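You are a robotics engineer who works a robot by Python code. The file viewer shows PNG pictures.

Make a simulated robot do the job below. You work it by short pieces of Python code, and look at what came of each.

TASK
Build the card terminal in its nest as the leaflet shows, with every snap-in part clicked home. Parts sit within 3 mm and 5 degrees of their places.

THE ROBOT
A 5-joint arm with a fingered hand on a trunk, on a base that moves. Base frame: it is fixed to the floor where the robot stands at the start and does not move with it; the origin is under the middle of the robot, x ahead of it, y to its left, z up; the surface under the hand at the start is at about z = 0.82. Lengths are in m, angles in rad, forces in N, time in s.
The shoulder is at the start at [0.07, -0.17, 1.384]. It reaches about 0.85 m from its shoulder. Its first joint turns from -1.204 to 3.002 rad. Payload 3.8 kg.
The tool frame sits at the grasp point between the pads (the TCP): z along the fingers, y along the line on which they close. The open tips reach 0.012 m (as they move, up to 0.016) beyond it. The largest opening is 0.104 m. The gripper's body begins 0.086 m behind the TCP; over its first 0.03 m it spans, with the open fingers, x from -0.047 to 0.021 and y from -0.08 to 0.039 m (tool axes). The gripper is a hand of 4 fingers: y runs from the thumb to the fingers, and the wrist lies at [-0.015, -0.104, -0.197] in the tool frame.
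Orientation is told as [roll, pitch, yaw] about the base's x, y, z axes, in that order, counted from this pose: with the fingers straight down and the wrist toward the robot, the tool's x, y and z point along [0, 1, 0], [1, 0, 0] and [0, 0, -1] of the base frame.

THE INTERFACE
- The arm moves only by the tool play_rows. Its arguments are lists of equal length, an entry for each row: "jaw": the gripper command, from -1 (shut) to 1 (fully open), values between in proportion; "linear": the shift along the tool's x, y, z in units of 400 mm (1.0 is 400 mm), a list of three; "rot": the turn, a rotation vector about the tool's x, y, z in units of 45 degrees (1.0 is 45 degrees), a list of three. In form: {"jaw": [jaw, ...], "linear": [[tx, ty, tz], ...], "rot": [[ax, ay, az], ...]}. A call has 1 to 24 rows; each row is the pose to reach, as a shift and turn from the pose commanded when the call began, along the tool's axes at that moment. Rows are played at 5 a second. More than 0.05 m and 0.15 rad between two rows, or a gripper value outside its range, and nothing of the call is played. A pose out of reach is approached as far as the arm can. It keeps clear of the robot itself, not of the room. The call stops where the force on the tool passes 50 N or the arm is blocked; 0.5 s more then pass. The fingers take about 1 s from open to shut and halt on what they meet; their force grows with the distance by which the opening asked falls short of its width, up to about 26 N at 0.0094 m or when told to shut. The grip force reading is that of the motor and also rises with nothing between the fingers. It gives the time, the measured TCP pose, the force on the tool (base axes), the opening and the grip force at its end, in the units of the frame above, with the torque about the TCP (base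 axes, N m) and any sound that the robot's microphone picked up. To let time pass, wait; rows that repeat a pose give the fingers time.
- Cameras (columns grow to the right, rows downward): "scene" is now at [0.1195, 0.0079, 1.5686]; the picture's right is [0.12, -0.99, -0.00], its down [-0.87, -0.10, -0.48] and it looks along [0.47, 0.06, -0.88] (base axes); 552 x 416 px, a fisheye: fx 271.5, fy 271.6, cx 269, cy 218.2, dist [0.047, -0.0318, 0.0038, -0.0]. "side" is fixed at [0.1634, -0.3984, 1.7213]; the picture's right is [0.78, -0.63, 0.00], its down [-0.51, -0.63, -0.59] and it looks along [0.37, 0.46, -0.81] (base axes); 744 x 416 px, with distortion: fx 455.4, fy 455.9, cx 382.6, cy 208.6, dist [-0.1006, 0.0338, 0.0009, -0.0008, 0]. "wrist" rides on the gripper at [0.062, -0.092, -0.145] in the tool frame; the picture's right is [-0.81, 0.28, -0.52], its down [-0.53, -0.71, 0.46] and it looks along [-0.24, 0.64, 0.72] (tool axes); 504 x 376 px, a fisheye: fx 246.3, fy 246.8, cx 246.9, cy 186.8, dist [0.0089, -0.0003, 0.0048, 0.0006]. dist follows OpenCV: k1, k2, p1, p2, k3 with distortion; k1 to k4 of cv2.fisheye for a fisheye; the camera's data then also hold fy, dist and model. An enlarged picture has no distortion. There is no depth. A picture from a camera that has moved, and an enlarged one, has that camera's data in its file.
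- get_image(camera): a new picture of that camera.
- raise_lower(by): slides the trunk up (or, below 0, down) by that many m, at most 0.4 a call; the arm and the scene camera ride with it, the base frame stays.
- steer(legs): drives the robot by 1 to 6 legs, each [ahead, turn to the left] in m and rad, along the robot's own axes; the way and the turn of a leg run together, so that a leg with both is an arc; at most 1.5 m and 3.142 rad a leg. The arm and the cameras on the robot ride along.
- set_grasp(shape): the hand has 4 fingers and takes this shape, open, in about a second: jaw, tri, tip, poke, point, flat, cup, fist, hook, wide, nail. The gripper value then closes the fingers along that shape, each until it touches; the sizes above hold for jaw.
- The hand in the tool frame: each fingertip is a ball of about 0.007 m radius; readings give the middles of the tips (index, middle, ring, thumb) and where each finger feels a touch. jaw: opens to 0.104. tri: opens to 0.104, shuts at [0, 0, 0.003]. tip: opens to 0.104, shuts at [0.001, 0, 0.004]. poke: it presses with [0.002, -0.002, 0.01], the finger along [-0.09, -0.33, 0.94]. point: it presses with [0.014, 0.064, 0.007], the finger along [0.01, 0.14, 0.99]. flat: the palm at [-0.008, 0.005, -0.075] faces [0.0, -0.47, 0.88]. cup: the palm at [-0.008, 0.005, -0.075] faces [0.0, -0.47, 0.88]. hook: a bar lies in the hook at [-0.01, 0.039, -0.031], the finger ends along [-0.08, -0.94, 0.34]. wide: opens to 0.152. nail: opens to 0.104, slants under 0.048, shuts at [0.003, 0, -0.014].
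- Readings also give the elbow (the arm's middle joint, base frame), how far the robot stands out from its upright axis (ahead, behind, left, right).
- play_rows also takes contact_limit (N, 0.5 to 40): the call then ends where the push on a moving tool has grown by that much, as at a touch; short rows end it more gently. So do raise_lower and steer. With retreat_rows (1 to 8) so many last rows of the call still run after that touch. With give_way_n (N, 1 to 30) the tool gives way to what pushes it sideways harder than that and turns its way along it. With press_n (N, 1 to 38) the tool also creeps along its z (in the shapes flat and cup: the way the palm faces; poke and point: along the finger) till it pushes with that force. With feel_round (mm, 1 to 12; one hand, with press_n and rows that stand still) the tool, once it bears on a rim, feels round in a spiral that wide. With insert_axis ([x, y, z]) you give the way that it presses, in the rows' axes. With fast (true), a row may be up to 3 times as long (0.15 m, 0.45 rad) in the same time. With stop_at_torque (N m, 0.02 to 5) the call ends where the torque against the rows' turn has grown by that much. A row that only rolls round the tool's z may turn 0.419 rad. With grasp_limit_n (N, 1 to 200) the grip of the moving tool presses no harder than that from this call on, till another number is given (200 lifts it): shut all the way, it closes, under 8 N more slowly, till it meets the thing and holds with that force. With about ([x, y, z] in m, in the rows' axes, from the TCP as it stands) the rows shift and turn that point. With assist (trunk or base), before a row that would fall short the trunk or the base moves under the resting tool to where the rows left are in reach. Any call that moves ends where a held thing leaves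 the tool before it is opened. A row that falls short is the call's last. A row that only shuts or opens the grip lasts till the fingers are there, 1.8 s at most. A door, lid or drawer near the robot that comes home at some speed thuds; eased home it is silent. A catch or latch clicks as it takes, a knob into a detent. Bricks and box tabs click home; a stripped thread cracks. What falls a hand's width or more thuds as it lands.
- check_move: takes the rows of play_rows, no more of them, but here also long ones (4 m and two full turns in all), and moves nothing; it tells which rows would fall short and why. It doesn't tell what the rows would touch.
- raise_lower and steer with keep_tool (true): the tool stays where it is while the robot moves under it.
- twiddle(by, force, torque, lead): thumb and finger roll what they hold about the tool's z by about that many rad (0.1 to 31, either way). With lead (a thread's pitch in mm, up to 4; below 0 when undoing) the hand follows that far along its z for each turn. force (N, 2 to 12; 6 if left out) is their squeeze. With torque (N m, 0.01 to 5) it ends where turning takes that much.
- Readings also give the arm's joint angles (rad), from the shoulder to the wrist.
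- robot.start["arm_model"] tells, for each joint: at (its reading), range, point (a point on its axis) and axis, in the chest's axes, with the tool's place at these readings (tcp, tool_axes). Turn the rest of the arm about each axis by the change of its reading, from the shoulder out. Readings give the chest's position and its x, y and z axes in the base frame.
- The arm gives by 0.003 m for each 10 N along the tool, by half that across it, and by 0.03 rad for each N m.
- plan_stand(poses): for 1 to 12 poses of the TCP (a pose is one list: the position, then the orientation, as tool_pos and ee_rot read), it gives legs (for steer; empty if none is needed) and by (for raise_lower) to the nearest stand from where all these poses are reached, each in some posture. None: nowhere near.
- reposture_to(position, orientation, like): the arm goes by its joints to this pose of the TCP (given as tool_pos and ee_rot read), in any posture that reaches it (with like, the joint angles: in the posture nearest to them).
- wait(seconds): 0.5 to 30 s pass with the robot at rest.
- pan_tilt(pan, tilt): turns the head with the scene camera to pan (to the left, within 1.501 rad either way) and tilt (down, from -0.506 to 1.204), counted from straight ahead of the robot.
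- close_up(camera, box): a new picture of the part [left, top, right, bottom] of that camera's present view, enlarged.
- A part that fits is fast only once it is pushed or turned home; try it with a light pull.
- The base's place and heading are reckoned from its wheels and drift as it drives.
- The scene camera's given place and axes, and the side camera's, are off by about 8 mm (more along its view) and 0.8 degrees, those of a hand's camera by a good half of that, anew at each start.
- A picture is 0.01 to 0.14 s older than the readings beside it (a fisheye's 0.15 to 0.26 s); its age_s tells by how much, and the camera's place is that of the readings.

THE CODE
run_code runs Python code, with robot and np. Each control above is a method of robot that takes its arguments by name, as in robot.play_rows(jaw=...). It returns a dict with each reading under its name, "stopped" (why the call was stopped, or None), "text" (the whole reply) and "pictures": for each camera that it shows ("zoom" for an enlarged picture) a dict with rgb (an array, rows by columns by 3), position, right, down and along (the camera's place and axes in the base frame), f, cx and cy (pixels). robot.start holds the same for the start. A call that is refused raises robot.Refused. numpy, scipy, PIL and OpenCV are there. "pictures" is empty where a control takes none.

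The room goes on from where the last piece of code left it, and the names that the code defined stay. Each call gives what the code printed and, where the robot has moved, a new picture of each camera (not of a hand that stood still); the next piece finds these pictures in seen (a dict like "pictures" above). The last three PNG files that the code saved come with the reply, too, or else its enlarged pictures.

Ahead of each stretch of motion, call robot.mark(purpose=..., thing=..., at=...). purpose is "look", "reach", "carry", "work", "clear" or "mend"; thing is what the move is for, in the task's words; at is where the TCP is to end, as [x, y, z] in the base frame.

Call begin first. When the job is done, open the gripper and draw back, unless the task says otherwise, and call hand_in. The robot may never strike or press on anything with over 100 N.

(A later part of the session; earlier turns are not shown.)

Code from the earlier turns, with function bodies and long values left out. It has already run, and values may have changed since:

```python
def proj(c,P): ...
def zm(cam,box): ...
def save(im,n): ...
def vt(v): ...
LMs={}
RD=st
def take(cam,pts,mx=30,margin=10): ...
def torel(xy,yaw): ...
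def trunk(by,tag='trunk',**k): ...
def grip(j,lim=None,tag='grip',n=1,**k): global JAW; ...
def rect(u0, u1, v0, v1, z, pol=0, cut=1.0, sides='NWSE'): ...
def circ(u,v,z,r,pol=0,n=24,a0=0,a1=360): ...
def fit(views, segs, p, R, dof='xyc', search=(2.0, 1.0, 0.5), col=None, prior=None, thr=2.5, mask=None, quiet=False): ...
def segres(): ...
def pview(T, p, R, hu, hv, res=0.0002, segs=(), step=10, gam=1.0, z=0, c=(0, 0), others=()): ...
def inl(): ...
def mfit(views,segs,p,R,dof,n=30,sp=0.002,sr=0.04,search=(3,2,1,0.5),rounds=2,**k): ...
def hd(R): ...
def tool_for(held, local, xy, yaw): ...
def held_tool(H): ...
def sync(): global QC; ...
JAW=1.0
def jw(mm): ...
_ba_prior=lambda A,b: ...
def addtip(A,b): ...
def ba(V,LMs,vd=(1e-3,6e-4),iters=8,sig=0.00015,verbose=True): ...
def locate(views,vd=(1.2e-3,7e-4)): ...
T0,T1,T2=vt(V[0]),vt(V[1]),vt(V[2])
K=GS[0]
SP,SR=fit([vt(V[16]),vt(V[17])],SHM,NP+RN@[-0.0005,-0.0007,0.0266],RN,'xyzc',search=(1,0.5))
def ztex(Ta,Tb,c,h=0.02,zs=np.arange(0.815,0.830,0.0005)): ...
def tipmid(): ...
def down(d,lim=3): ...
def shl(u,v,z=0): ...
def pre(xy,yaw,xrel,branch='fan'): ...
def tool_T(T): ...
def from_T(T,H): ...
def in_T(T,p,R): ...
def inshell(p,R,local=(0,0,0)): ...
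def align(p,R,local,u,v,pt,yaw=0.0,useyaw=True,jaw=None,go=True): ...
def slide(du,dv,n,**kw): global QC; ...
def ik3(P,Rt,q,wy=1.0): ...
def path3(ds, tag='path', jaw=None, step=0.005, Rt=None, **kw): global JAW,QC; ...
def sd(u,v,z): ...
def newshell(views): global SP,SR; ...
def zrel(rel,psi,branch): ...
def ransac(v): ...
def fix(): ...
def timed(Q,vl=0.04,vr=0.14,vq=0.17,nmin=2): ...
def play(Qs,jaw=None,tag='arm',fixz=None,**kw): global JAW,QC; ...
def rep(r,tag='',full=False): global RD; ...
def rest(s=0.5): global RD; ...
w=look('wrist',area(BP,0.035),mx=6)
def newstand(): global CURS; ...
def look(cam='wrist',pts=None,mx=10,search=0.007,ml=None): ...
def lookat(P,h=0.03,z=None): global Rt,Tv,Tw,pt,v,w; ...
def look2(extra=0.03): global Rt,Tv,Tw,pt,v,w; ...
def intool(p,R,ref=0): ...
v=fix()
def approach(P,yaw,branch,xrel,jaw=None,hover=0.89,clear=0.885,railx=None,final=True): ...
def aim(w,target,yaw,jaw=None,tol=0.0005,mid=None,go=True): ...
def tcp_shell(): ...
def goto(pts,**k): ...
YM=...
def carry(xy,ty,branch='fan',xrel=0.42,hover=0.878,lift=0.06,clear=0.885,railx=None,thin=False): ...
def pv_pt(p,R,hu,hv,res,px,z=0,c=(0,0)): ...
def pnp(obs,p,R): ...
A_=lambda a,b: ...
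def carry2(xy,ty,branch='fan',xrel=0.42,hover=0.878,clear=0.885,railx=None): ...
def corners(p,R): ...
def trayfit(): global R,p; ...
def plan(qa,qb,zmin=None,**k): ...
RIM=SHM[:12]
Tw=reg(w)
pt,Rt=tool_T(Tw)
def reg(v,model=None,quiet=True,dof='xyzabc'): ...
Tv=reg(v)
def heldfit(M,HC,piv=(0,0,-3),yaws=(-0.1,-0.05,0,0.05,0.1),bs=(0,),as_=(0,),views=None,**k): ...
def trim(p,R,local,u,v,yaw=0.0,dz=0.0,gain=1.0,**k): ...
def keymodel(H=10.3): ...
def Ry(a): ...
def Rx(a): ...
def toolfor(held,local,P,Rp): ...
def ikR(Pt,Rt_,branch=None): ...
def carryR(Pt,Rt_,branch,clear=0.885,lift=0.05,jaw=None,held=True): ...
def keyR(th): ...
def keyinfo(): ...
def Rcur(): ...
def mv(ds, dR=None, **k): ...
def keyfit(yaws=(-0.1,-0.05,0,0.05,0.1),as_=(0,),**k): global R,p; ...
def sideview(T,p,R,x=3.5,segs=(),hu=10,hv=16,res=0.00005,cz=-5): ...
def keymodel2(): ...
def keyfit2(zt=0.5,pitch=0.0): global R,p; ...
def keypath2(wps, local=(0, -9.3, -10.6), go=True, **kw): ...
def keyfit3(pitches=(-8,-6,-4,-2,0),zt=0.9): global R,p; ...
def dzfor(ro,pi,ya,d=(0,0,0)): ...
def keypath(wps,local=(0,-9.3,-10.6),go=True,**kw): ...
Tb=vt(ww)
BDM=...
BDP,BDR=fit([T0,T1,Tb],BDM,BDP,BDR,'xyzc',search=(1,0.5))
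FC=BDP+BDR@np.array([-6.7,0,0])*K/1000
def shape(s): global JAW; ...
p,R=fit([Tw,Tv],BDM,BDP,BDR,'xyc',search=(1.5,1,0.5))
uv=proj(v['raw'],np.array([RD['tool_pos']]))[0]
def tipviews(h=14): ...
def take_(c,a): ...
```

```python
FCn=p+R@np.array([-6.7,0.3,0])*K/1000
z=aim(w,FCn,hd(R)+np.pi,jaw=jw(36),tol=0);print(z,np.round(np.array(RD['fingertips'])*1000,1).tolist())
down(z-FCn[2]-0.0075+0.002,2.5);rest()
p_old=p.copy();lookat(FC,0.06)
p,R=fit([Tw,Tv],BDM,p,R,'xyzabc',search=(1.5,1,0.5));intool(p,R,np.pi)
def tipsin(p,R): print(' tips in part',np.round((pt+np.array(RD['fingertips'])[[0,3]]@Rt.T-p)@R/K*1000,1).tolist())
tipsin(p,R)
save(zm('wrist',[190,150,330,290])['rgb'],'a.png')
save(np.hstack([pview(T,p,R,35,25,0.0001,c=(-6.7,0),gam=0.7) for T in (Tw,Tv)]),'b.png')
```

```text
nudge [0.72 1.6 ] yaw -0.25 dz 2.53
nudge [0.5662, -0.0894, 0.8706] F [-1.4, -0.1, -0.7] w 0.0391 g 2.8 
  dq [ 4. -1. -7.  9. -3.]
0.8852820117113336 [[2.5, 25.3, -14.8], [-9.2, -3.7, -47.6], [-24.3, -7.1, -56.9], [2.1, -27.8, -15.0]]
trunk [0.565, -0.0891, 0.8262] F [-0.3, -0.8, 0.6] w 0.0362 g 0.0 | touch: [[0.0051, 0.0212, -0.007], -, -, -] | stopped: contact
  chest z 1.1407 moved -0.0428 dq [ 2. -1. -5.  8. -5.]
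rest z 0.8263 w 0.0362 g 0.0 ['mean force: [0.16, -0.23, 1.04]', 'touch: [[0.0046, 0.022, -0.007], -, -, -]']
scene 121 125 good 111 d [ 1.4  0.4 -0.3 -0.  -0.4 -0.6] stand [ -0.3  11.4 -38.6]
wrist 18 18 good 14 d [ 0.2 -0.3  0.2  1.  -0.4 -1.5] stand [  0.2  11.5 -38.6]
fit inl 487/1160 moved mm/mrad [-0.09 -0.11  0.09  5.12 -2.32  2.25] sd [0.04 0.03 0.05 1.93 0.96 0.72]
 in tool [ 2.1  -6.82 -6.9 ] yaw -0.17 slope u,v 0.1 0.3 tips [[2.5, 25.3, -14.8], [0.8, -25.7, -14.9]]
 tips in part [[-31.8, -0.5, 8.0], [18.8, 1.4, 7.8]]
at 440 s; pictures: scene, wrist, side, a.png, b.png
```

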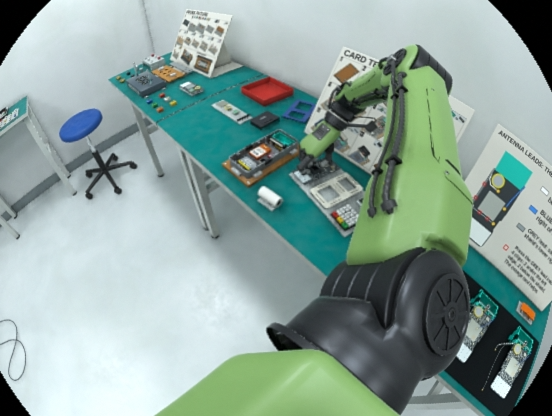

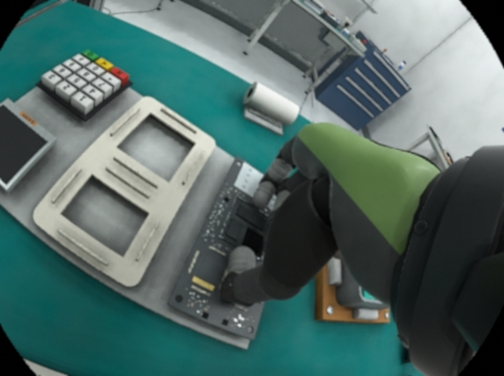

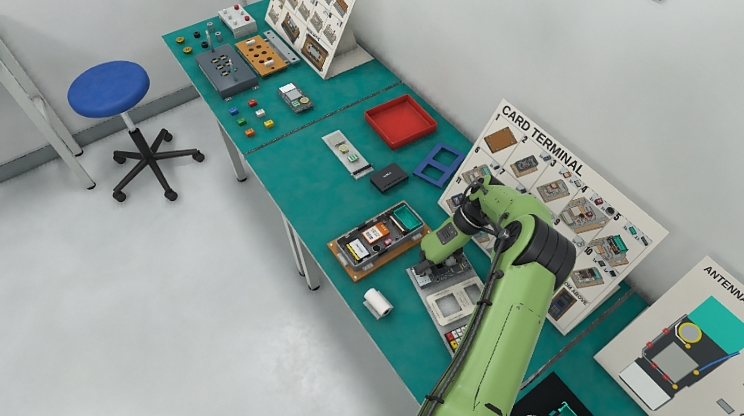

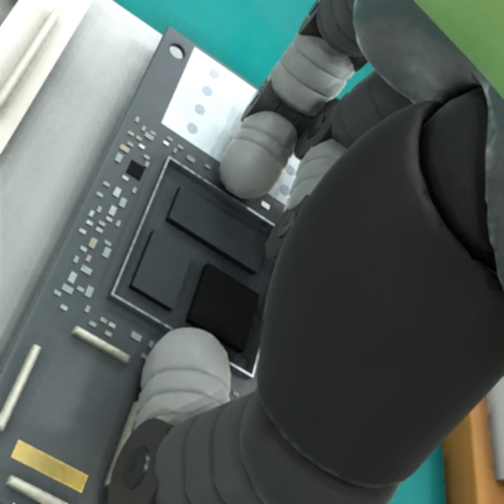

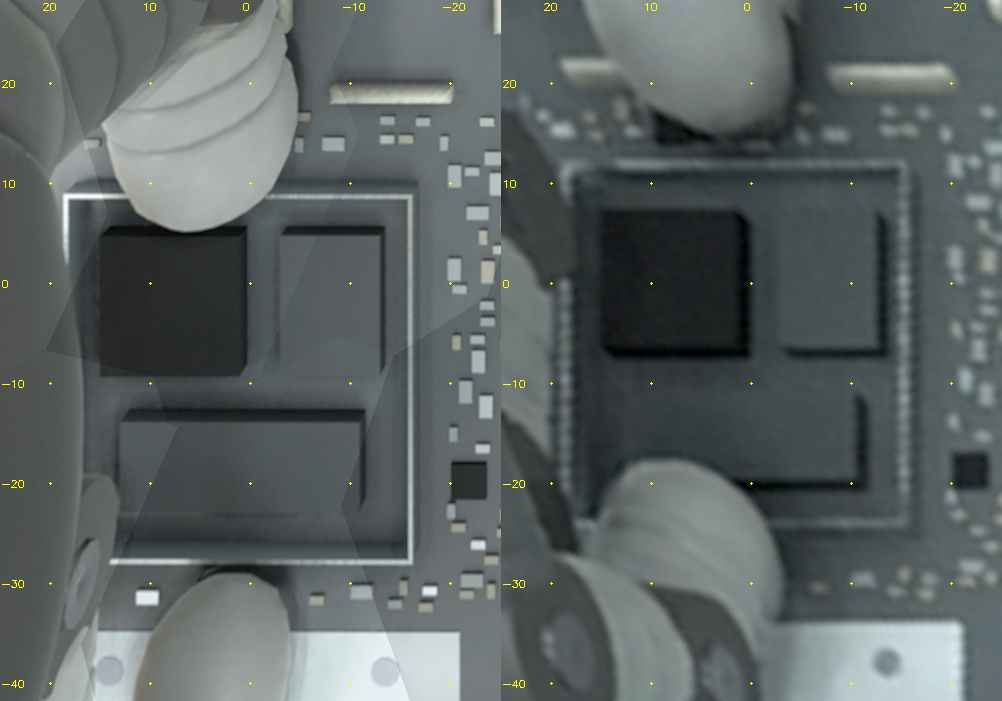

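```python
grip(JAW,n=3,press_n=3);grip(-1,7,press_n=3);sync();rest()
lookat(FC,0.06)
p,R=fit([Tw,Tv],BDM,p,R,'xyzabc',search=(2,1,0.5));intool(p,R,np.pi);tipsin(p,R);print((p-p_old)*1000)
save(zm('wrist',[190,150,330,290])['rgb'],'a.png')
save(np.hstack([pview(T,p,R,35,25,0.0001,c=(-6.7,0),gam=0.7) for T in (Tw,Tv)]),'b.png')
```

```text
grip [0.5647, -0.0891, 0.8267] F [-0.3, -0.3, 2.8] w 0.0353 g 0.0 | mean force: [0.18, 0.02, 2.26] | touch: [[0.0049, 0.0208, -0.0061], -, -, -]
  tips [[2.5, 25.3, -14.8], [-9.3, -3.7, -47.3], [-24.4, -7.0, -54.7], [0.8, -25.7, -14.9]]
grip [0.5648, -0.0891, 0.8263] F [-0.1, 0.1, 2.4] w 0.0317 g 6.9 | touch: [[-0.0015, 0.0182, -0.0082], -, -, [-0.0025, -0.0194, -0.0069]]
  tips [[1.9, 23.3, -13.5], [-8.8, -3.9, -52.7], [-24.6, -6.8, -60.0], [1.1, -23.4, -15.1]]
rest z 0.8263 w 0.0317 g 7.0 ['mean force: [0.06, 0.51, 1.94]', 'touch: [[-0.0014, 0.0182, -0.0086], -, -, [-0.0013, -0.0194, -0.0074]]']
scene 125 123 good 110 d [ 1.5  0.4 -0.3 -0.  -0.4 -0.5] stand [ -0.3  11.4 -38.6]
wrist 18 18 good 12 d [ 0.8  0.7 -3.7  0.8 -0.7 -2. ] stand [ -0.7  10.9 -36.5]
fit inl 418/1160 moved mm/mrad [ 0.54 -0.43  0.99 -2.92  3.39  9.83] sd [0.04 0.04 0.06 2.59 0.97 0.98]
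 in tool [ 2.75 -8.39 -7.36] yaw 0.14 slope u,v -0.1 0.1 tips [[1.9, 23.3, -13.5], [1.1, -23.4, -15.1]]
 tips in part [[-31.4, 0.9, 6.1], [14.9, 1.6, 7.7]]
[ 0.2912 -0.6478  1.085 ]
at 442 s; pictures: scene, wrist, side, a.png, b.png
```

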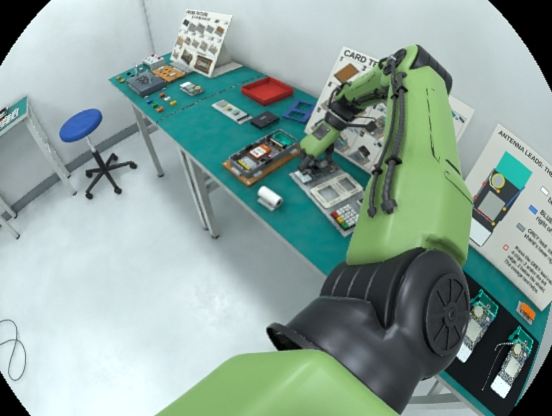

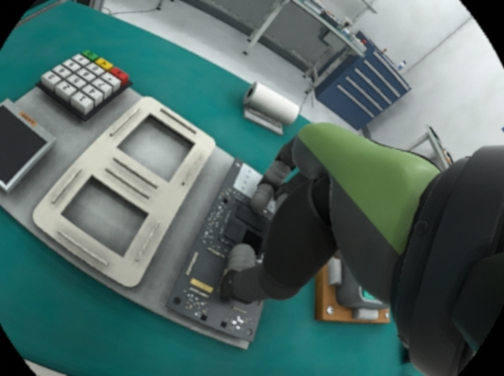

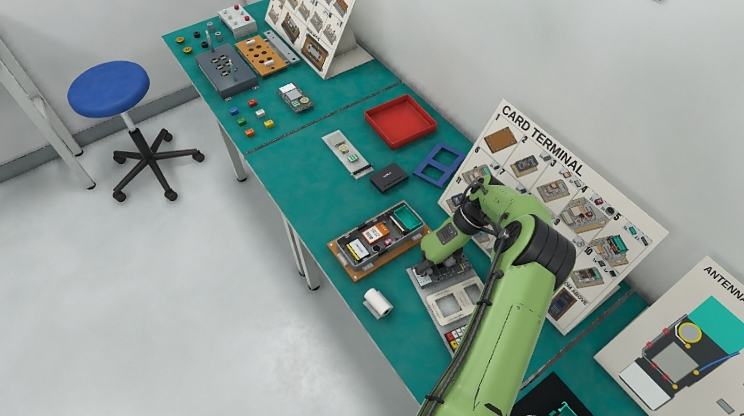

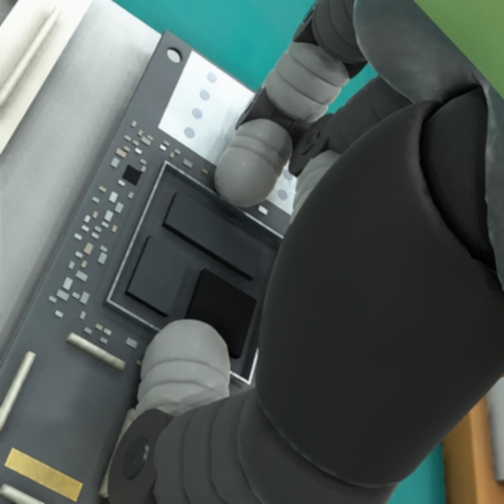

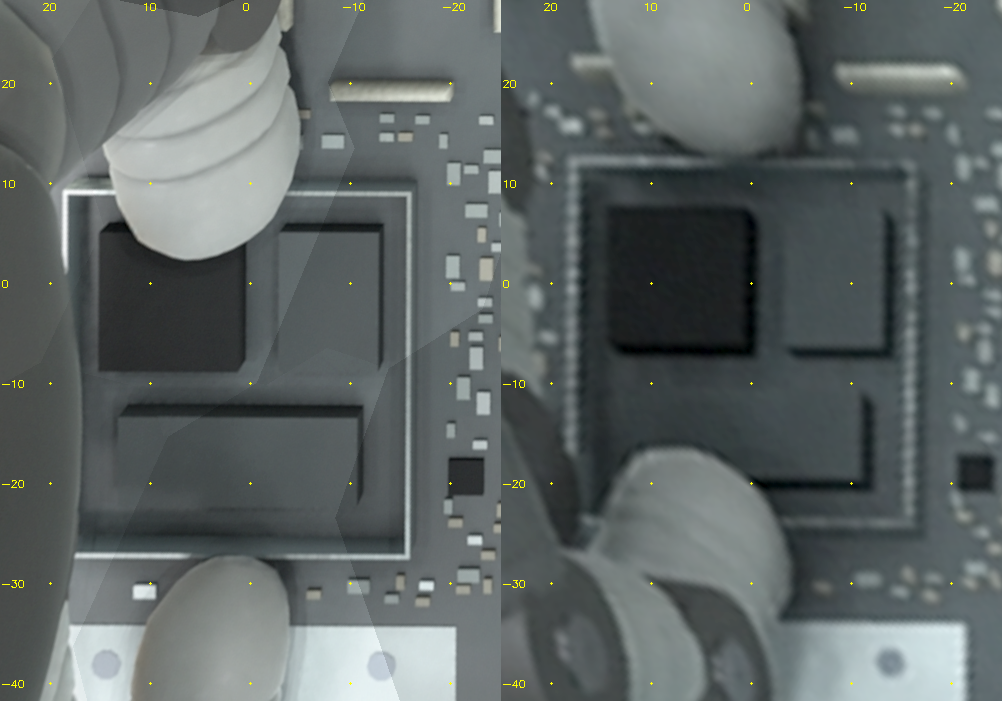

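```python
def offpart(p,R,hu,hv):
    for L in LMs.values():
        d=R.T@(L['P']-p)
        if L['tag']!='leaf' and abs(d[0])<hu and abs(d[1])<hv: L['off']=True
offpart(BDP,BDR,0.072,0.037)
p,R=fit([Tw],BDM,p,R,'xyc',search=(2,1,0.5));HC=in_T(Tw,p,R)
robot.mark(purpose='carry',thing='main board',at=(shl(-36.8,0,-15)).tolist())
trunk(0.015);rest()
lookat(FC,0.06)
p,R=from_T(Tw,HC)
p,R=mfit([Tw,Tv],BDM,p,R,'xyzabc',n=10,sp=0.001,sr=0.02,search=(2,1,0.5));intool(p,R,np.pi);tipsin(p,R);print(p)
save(np.hstack([pview(T,p,R,70,36,0.00015,BDM,gam=0.7) for T in (Tw,Tv)]),'a.png')
```

```text
fit inl 205/580 moved mm/mrad [ 0.09  0.18  0.    0.    0.   -5.85] sd [0.06 0.03 0.92]
trunk [0.5669, -0.0909, 0.8396] F [-0.1, -0.3, -0.6] w 0.0318 g 6.9 | touch: [[-0.0019, 0.0186, -0.0082], -, -, [-0.0022, -0.0194, -0.0072]]
  chest z 1.1541 moved 0.0134 dq [-2. -1.  0.  0. -4.]
rest z 0.8416 w 0.0318 g 6.9 ['mean force: [0.04, 0.11, -0.27]', 'touch: [[-0.002, 0.0184, -0.0082], -, -, [-0.0018, -0.0188, -0.0065]]']
scene 118 115 good 112 d [ 1.4  0.4 -0.3 -0.  -0.5 -0.6] stand [ -0.5  11.4 -38.6]
wrist 16 15 good 11 d [-0.5  0.8  0.9  0.4 -0.2  0.1] stand [ -0.5  11.8 -39.3]
fit inl 495/1160 moved mm/mrad [ 0.   -0.    0.01  0.43 -0.06  0.04] sd [0.04 0.03 0.06 2.12 1.12 0.78]
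 in tool [ 2.47 -8.46 -7.64] yaw -0.40 slope u,v 0.1 2.7 tips [[1.9, 23.3, -13.5], [1.1, -23.4, -15.1]]
 tips in part [[-31.5, 0.6, 6.0], [14.9, 1.8, 7.2]]
[ 0.5676 -0.1058  0.8489]
at 444 s; pictures: scene, wrist, side, a.png
```

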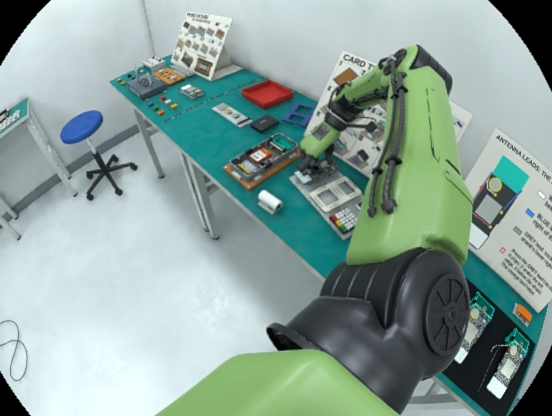

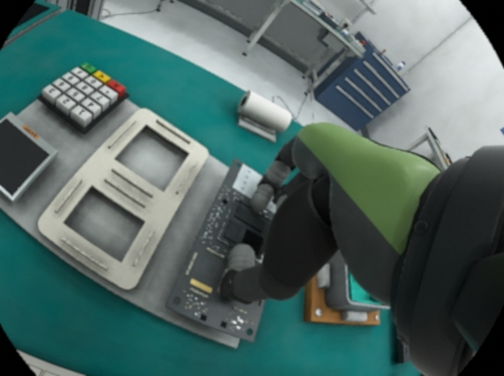

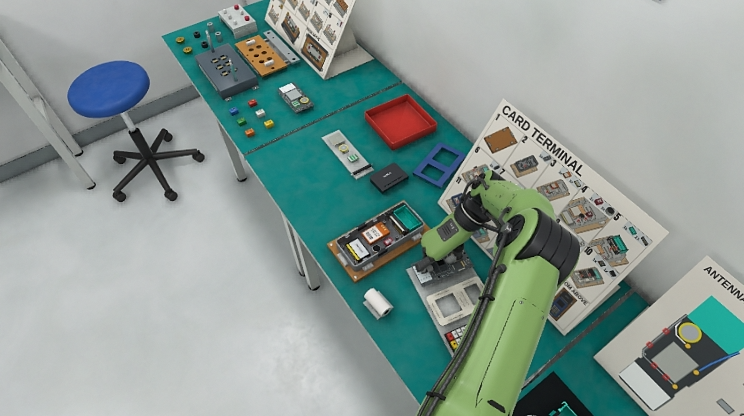

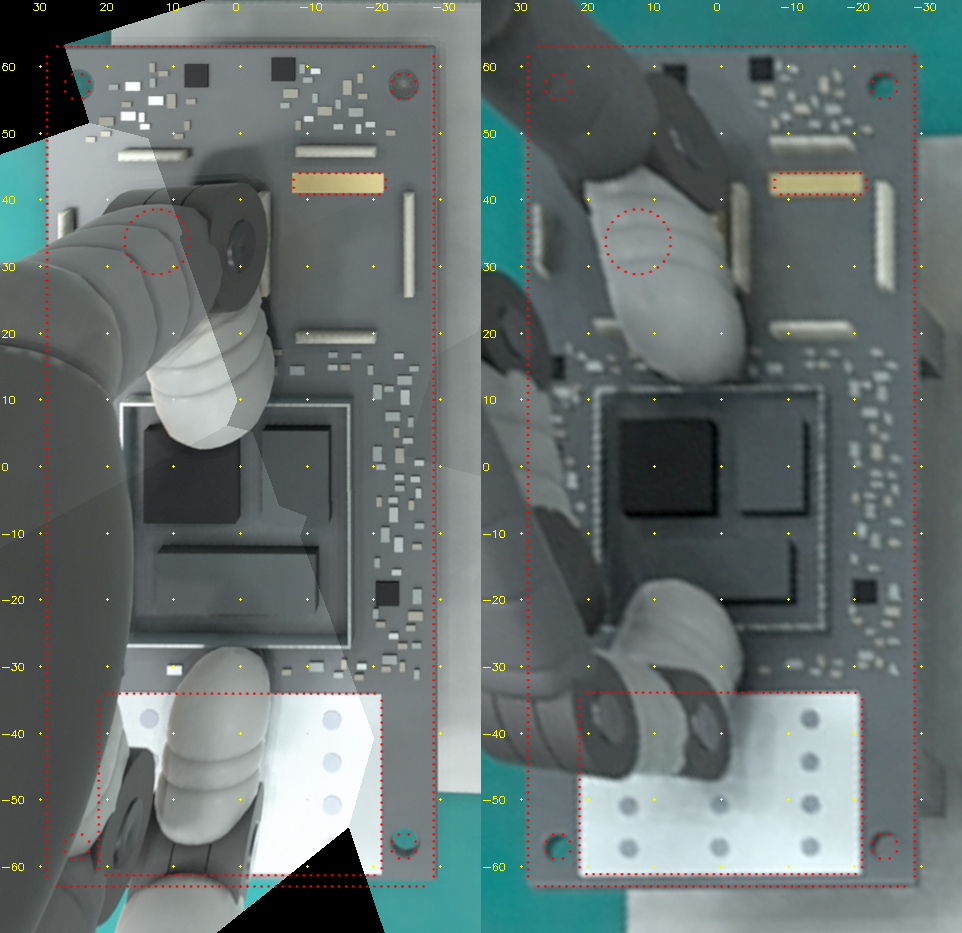

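```python
HC=in_T(Tw,p,R)
xy,ty,dz=tool_for(held_tool(HC),[0,0,0],shl(-30.1,0),hd(SR));print(xy,np.degrees(ty),dz)
carry(xy,ty,hover=0.864,clear=0.872,lift=0.033)
look2()
p,R=from_T(Tw,HC)
p,R=mfit([Tw,Tv],BDM,p,R,'xyzabc',n=10,sp=0.001,sr=0.02,search=(2,1,0.5));intool(p,R,np.pi);inshell(p,R)
save(np.hstack([pview(T,p,R,70,45,0.00015,BDM,gam=0.7) for T in (Tw,Tv)]),'a.png')
```

```text
[0.4734 0.0442] -182.77974714224294 0.007640878083723712
trunk [0.5663, -0.0893, 0.8918] F [0.8, 0.4, -0.7] w 0.0318 g 7.4 | touch: [[-0.0023, 0.0181, -0.0077], -, -, [-0.0022, -0.0192, -0.0075]]
  chest z 1.2068 moved 0.0527 dq [ 2. -1. -2.  3. -2.]
rest z 0.892 w 0.0318 g 7.6 ['mean force: [0.14, -0.23, -0.23]', 'touch: [[-0.0015, 0.0174, -0.0087], -, -, [-0.0018, -0.0193, -0.0068]]']
drive 0.123 turn 0.000 lat 0.002
steer [0.5679, 0.0317, 0.893] F [-0.2, -0.1, -0.3] w 0.0318 g 6.6 | touch: [[-0.0018, 0.0174, -0.0087], -, -, [-0.0018, -0.0193, -0.0072]]
  odo [0.0503, -0.3649, 1.557] chest [0.0516, -0.3641, 1.2057] q [-1.038, 2.033, 0.0, 1.082, 0.0, 1.211, 0.845]
rest z 0.8928 w 0.0318 g 7.1 ['mean force: [0.08, -0.39, -0.54]', 'touch: [[-0.0021, 0.0175, -0.0081], -, -, [-0.0019, -0.0187, -0.0068]]']
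fix 124 112 114 good 100 stand [  1.    8.2 -39.9] chest [ 0.0361 -0.357   1.2059] heading 86.8
5 rows; min [ 0.4071 -0.5004 -0.3188] max [ 0.4246 -0.4146 -0.3152] tilt 0.0
goal rel [ 0.4246 -0.4146] psi 90.4 [-1.0095  2.1894  1.3549  1.0473  0.8045] z 0.887 zmin 0.887 slope [ 1.5562 -0.1233]
arm [0.472, 0.0537, 0.8874] F [-0.1, -0.2, 0.6] w 0.0318 g 6.9 | touch: [[-0.0025, 0.0179, -0.0084], -, -, [-0.0019, -0.0186, -0.0066]]
  dq [ 4. -2.  5. -2. -3.] chest z 1.2059
trunk [0.4717, 0.0548, 0.8649] F [-0.6, -0.1, 0.2] w 0.0318 g 7.1 | touch: [[-0.0025, 0.0179, -0.0082], -, -, [-0.0017, -0.0186, -0.0062]]
  chest z 1.1825 moved -0.0234 dq [ 5. -2.  5. -0. -1.]
rest z 0.8645 w 0.0318 g 7.0 ['mean force: [-0.11, -0.06, -0.42]', 'touch: [[-0.0027, 0.0184, -0.0075], -, -, [-0.0021, -0.0192, -0.0067]]']
scene 102 102 good 93 d [ 0.6  0.5 -0.4 -0.  -0.5 -0.7] stand [  0.9   8.6 -40. ]
wrist 5 3 good 2 d [ 0.1 -0.5 -0.7 -0.   0.6 -0.2] stand [  1.3   8.8 -39.3]
 reg wrist inl 425 shift [-0.62  2.43 -0.9 ] [-0.   0.  -1.7]
 reg scene inl 585 shift [-0.72 -0.54 -0.03] [ 0.   0.2 -2.9]
 tips in shell [[-60.5, -1.4, 19.8], [-14.2, -0.0, 21.1]] tool yaw -179.31
fit inl 504/1160 moved mm/mrad [-0.01 -0.01  0.03  0.1   1.04  0.32] sd [0.04 0.03 0.07 2.34 1.37 0.79]
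 in tool [ 2.96 -8.19 -8.03] yaw -0.39 slope u,v -0.0 5.5 tips [[1.9, 23.3, -13.5], [1.1, -23.4, -15.1]]
 in shell [-29.33  -2.03  14.2 ] yaw 0.31 slope u,v -0.0 5.5 deg
at 451 s; pictures: scene, wrist, side, a.png
```

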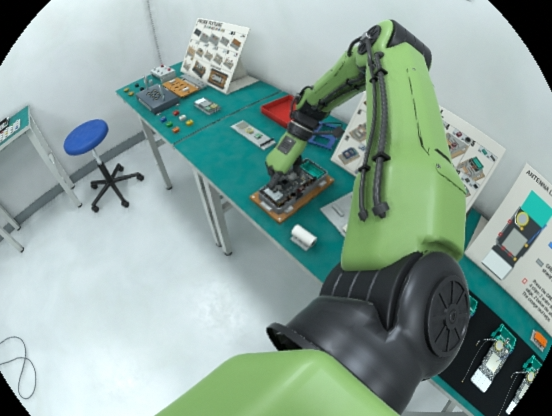

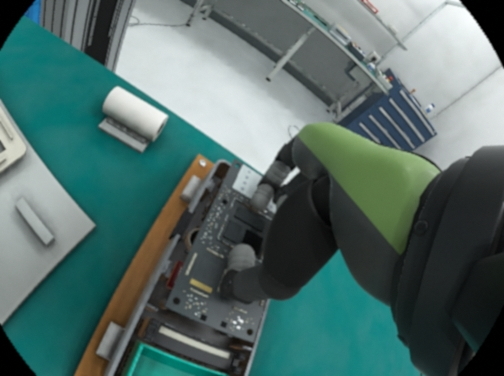

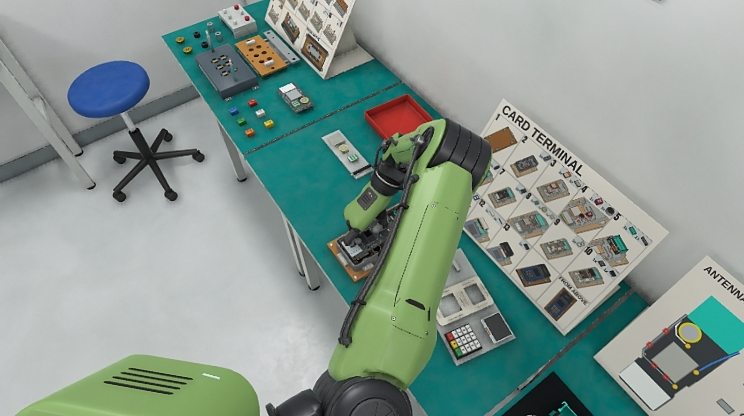

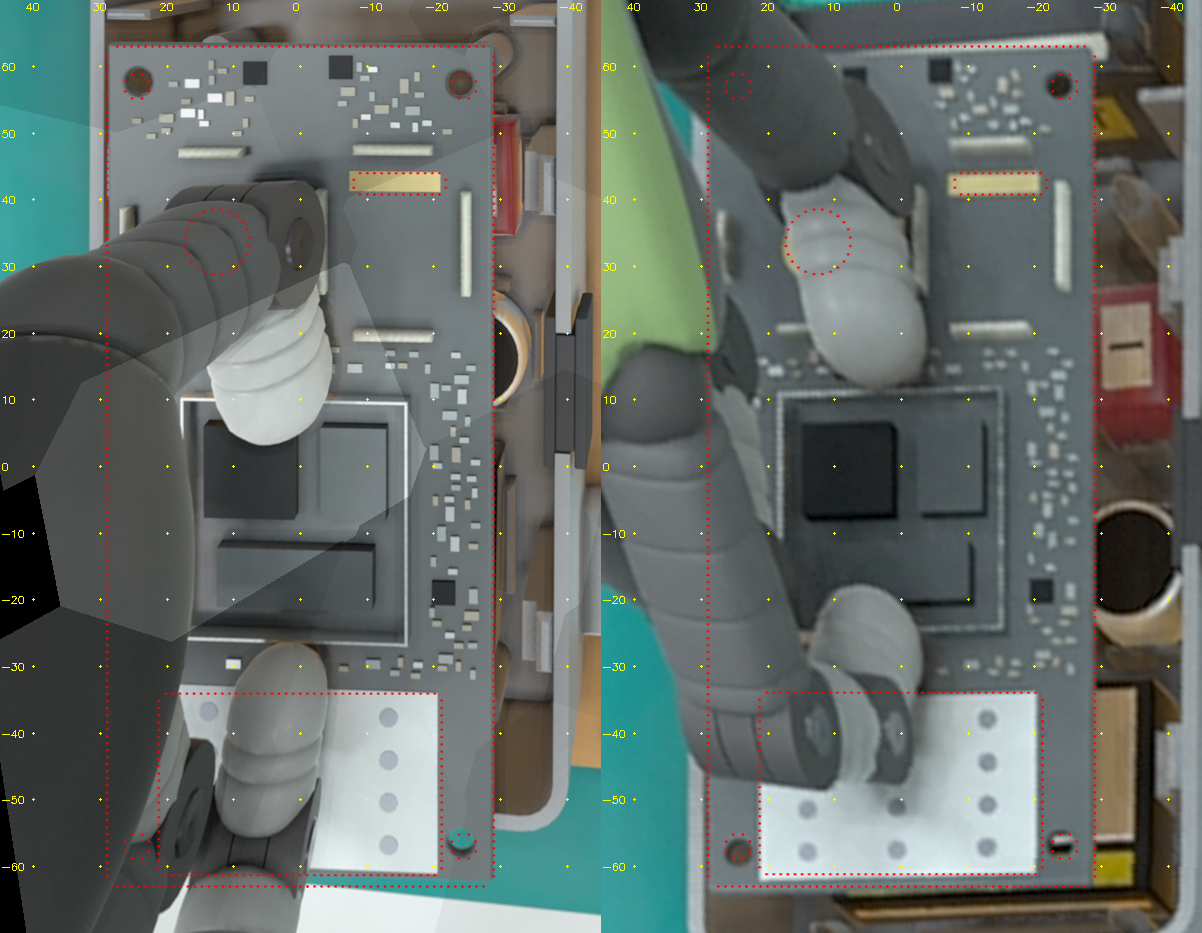

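```python
save(np.hstack([pview(T,SP,SR,105,50,0.0002,RIM,step=0) for T in (Tw,vt(w),Tv)]),'a.png')
```

```text
at 451 s; pictures: a.png
```

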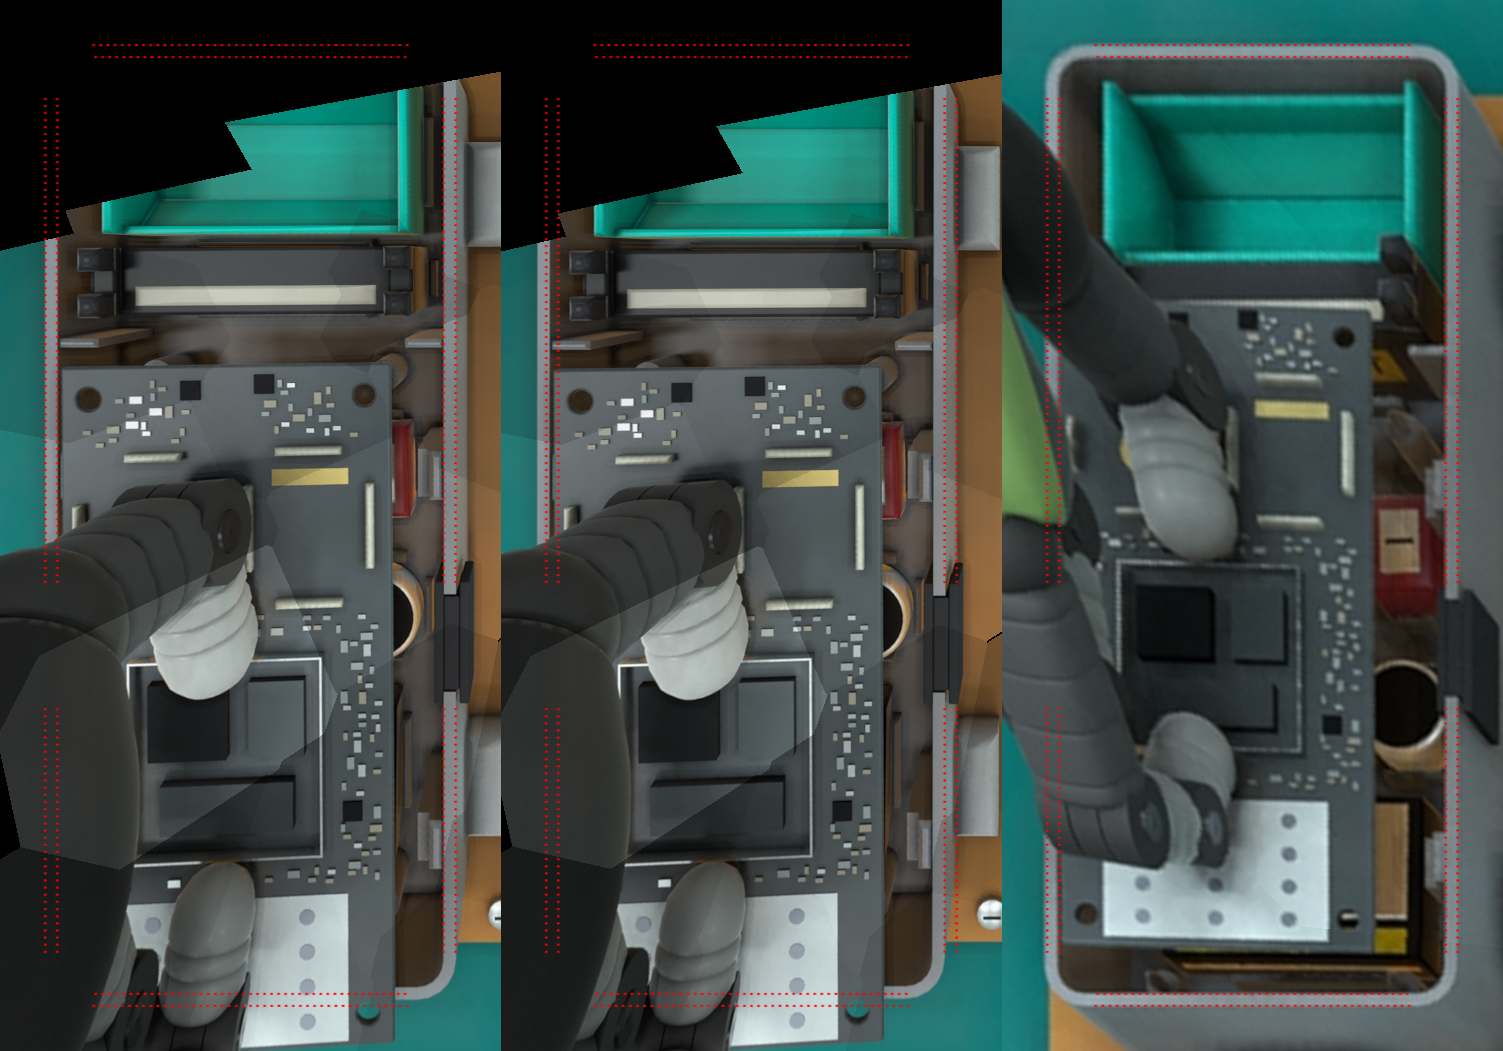

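```python
def shift(M,d): return [(a+d,b+d,c) for a,b,c in M]
q=fit([Tv],YM,shl(74.4,0,-3.3),SR,'xy',search=(1,0.5));ty_=inshell(*q)
STRIP=shift(rect(-4.8,-0.7,-24.5,24.5,0.3,1,0.5),np.array([47.9,0.1,-3.0]))
REGM=RIM+STRIP+shift(YM[:4],ty_)+[(np.array([-93.7,-22,0.]),np.array([-93.7,-32,0.]),-1),(np.array([-96.1,-22,0.]),np.array([-96.1,-32,0.]),1)]*2
Tw=reg(w);Tv=reg(v);pt,Rt=tool_T(Tw)
p,R=from_T(Tw,HC)
p,R=mfit([Tw,Tv],BDM,p,R@Rx(0.05),'xyzabc',n=20,sp=0.001,sr=0.03,search=(2,1,0.5));intool(p,R,np.pi);inshell(p,R)
def holes():
    for a in (57,-57):
        for b in (24.5,-24.5): print('   hole',np.round(SR.T@(p+R@(np.array([a,b,-1.6])*K/1000)-SP)/K*1000-[a-30.1,b,0],2))
holes()
save(np.hstack([pview(T,p,R,70,45,0.00015,BDM,gam=0.7) for T in (Tw,Tv)]),'a.png')
save(np.hstack([pview(T,SP,SR,105,50,0.0003,REGM,step=0) for T in (Tw,Tv)]),'b.png')
```

```text
fit inl 159/348 moved mm/mrad [0.04 0.73 0.   0.   0.   0.  ] sd [0.05 0.06]
 in shell [74.44  0.73 -3.3 ] yaw -0.00 slope u,v 0.0 -0.0 deg
 reg wrist inl 556 shift [ 0.13  2.43 -0.91] [-0.   0.  -1.7]
 reg scene inl 752 shift [-0.71 -0.54 -0.03] [ 0.   0.2 -2.9]
fit inl 511/1160 moved mm/mrad [ 0.01 -0.    0.06  1.78 -0.07 -0.1 ] sd [0.04 0.03 0.07 2.27 1.27 0.77]
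 in tool [ 2.99 -8.75 -8.08] yaw -0.41 slope u,v 0.1 5.4 tips [[1.9, 23.3, -13.5], [1.1, -23.4, -15.1]]
 in shell [-29.5   -2.05  14.25] yaw 0.28 slope u,v 0.1 5.4 deg
   hole [ 0.48 -1.74 15.04]
   hole [ 0.72 -1.52 10.41]
   hole [ 0.48 -2.29 14.91]
   hole [ 0.72 -2.07 10.28]
at 451 s; pictures: a.png, b.png
```

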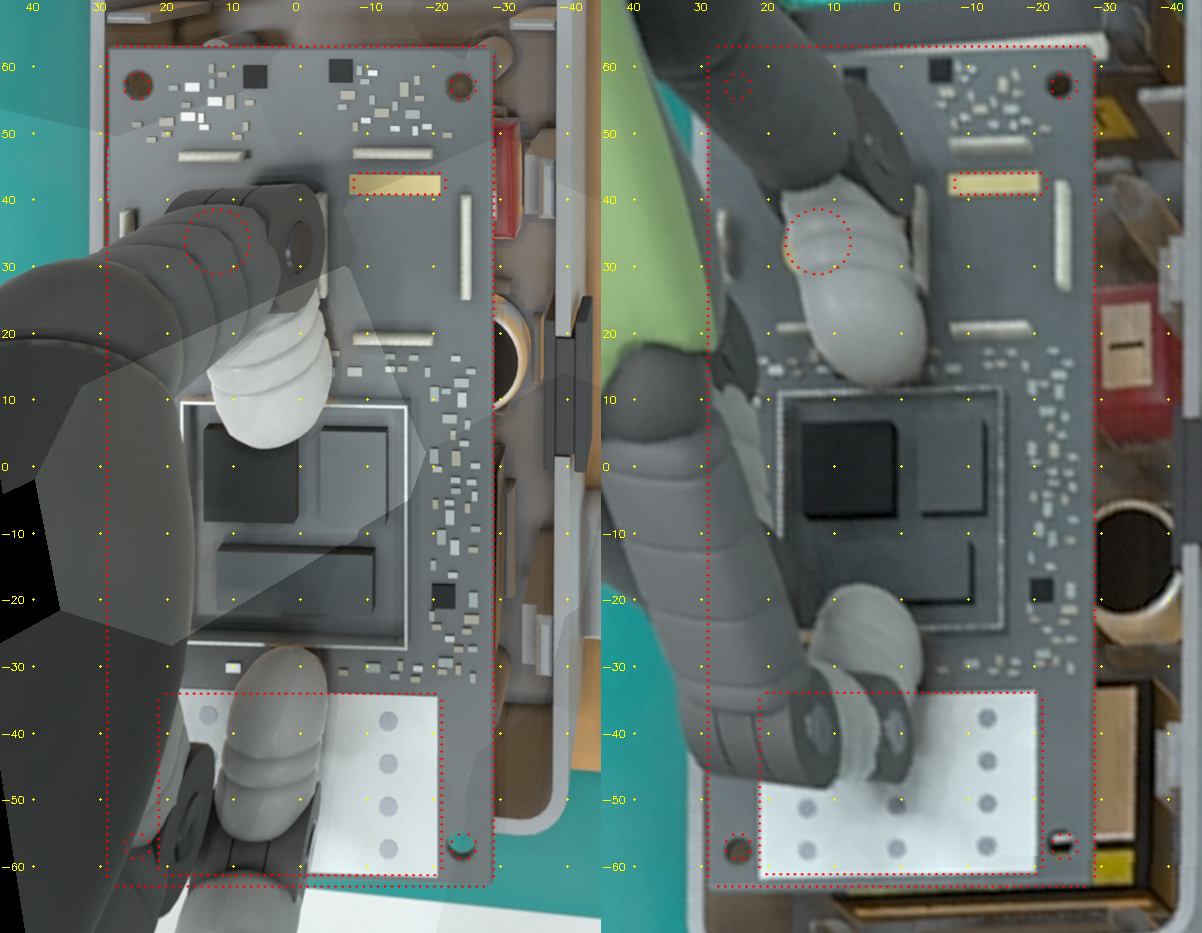

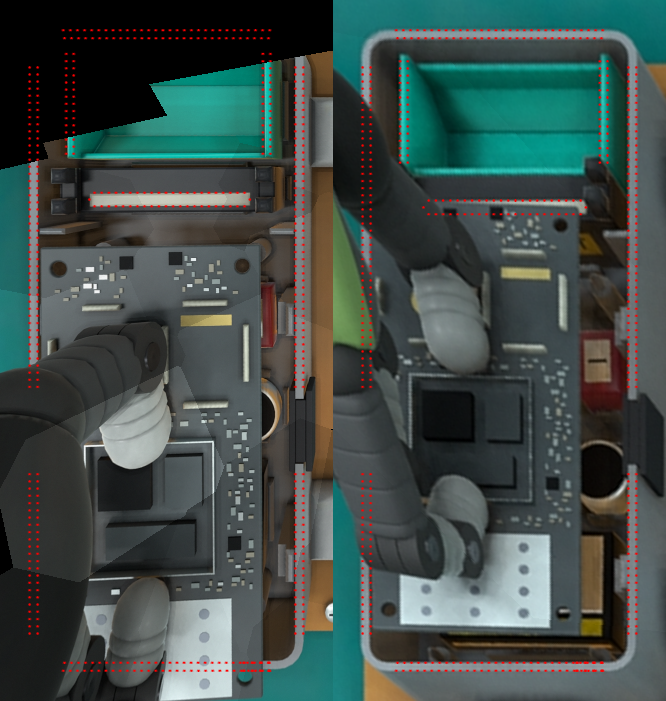

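```python
REGM=RIM+STRIP+shift(YM[:4],np.array([74.4,0,-3.3]))+[(np.array([-93.7,-22,0.]),np.array([-93.7,-32,0.]),-1),(np.array([-96.1,-22,0.]),np.array([-96.1,-32,0.]),1)]*2
def selfcal(groups,views,p,R,search=(0.8,0.5)):
    out=[]
    for g in groups:
        q,_=fit(views,g,p,R,'xy',search=search,quiet=True,prior=dict(x=0.001,y=0.001));d=R.T@(q-p)/K*1000;out+=shift(g,d);print(np.round(d[:2],2),inl(),end='; ')
    print();return out
gr=[rect(-61.2,-34,-21.2,21.2,0.0,1,0.5),circ(33.7,12.5,0,5,1,12),rect(40.8,44,-21.8,-8,0,1,0.4)]+[rect(a-1.85,a+1.85,b-1.85,b+1.85,0,-1,0.3) for a,b in [(58.6,6.3),(59.7,-6.8),(15.1,24.8),(1.7,25.5),(-19,-22.2)]]
BD2=selfcal(gr,[T1,T0],BDP,BDR);BD2=BD2+BD2[-24:]*2
for a in (-38.1,-44.5,-50.9,-57.3):
    for b in (13.7,-0.1,-13.8): BD2+=circ(a,b,0,1.35,-1,6)
Tw=reg(w);Tv=reg(v);pt,Rt=tool_T(Tw)
p,R=mfit([Tw,Tv],BD2,p,R@Rx(-0.02),'xyzabc',n=20,sp=0.0007,sr=0.02,search=(1.2,0.8,0.5));intool(p,R,np.pi);inshell(p,R);holes()
save(np.hstack([pview(T,p,R,70,45,0.00015,BD2,gam=0.7) for T in (Tw,Tv)]),'a.png')
```

```text
[ 0.04 -0.2 ] 265; [ 0.02 -0.03] 48; [ 0.1  -0.15] 60; [ 0.14 -0.11] 23; [ 0.06 -0.28] 22; [0.11 0.07] 23; [0.14 0.  ] 22; [0.09 0.02] 21; 
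 reg wrist inl 568 shift [ 0.13  2.44 -0.93] [-0.   0.  -1.5]
 reg scene inl 694 shift [-0.71 -0.54 -0.03] [ 0.   0.2 -2.9]
fit inl 520/1000 moved mm/mrad [-0.   -0.   -0.   -0.5   0.07  0.07] sd [0.03 0.04 0.05 2.64 0.95 0.73]
 in tool [ 2.06 -8.6  -7.82] yaw -0.23 slope u,v -0.1 3.2 tips [[1.9, 23.3, -13.5], [1.1, -23.4, -15.1]]
 in shell [-29.67  -1.13  14.02] yaw 0.45 slope u,v -0.1 3.2 deg
   hole [ 0.24 -0.63 13.7 ]
   hole [ 0.62 -0.55 10.95]
   hole [ 0.24 -1.53 13.9 ]
   hole [ 0.62 -1.46 11.15]
at 451 s; pictures: a.png
```

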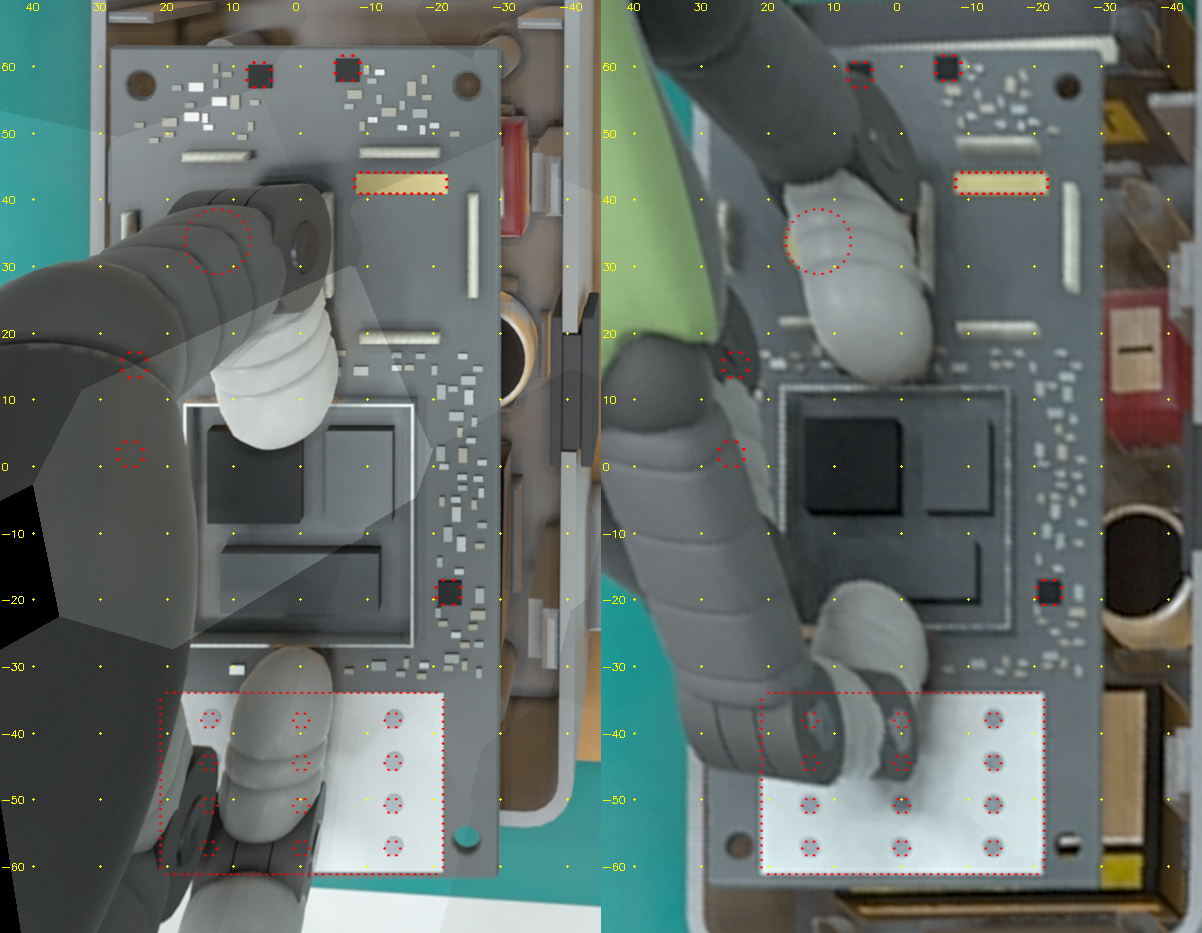

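```python
BD2=shift(BD2,np.array([0,0.45,0]));p=p+R@np.array([0,-0.45,0])*K/1000
HC=in_T(Tw,p,R)
h=align(p,R,(0,0,-1.6),-29.8,0,pt)
down((h-2.8)*K/1000,1.5);rest()
def bfit():
    global p,R
    look2();p,R=from_T(Tw,HC)
    p,R=mfit([Tw,Tv],BD2,p,R,'xyzabc',n=12,sp=0.0007,sr=0.02,search=(1.2,0.8,0.5));intool(p,R,np.pi);inshell(p,R);holes()
    save(np.hstack([pview(T,p,R,70,45,0.00015,BD2,gam=0.7) for T in (Tw,Tv)]),'a.png')
bfit()
```

```text
nudge [-0.03  1.57] yaw -0.45 dz 2.23
nudge [0.471, 0.0566, 0.8657] F [-0.7, 0.2, 0.2] w 0.0318 g 6.2 | touch: [[-0.0023, 0.0175, -0.0079], -, -, [-0.0025, -0.0194, -0.0065]]
  dq [ 3. -2.  3. -0. -2.]
 height in shell now 14.61
trunk [0.4711, 0.0568, 0.8555] F [0.0, 0.0, 0.1] w 0.0318 g 6.6 | touch: [[-0.0025, 0.0178, -0.0078], -, -, [-0.0022, -0.0185, -0.0069]]
  chest z 1.1716 moved -0.0109 dq [ 3. -2.  5. -3. -2.]
rest z 0.8554 w 0.0318 g 7.5 ['mean force: [-0.11, -0.02, -0.17]', 'touch: [[-0.0023, 0.0181, -0.0086], -, -, [-0.0023, -0.018, -0.0068]]']
scene 102 102 good 96 d [ 0.9  0.3 -0.2 -0.  -0.5 -0.7] stand [  0.5   8.3 -39.9]
wrist 5 3 good 2 d [-0.1 -0.  -0.6  0.6  0.9 -0.3] stand [  1.    9.1 -38.9]
 reg wrist inl 569 shift [ 0.09  2.42 -0.91] [-0.  -0.  -1.2]
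 reg scene inl 684 shift [-0.82 -0.23 -0.03] [ 0.   0.1 -1.8]
 tips in shell [[-61.3, 0.2, 10.7], [-14.9, 1.1, 12.1]] tool yaw -179.84
fit inl 521/1000 moved mm/mrad [ 0.   -0.01 -0.   -0.25  0.06 -0.23] sd [0.03 0.04 0.05 2.72 0.98 0.75]
 in tool [ 2.63 -8.59 -7.84] yaw -0.24 slope u,v 0.0 3.4 tips [[1.9, 23.3, -13.5], [1.1, -23.4, -15.1]]
 in shell [-29.63  -0.39   4.97] yaw -0.08 slope u,v 0.0 3.4 deg
   hole [ 0.5  -0.42  4.84]
   hole [ 0.43 -0.34  1.92]
   hole [ 0.5  -0.26  4.82]
   hole [ 0.43 -0.18  1.91]
at 454 s; pictures: scene, wrist, side, a.png
```

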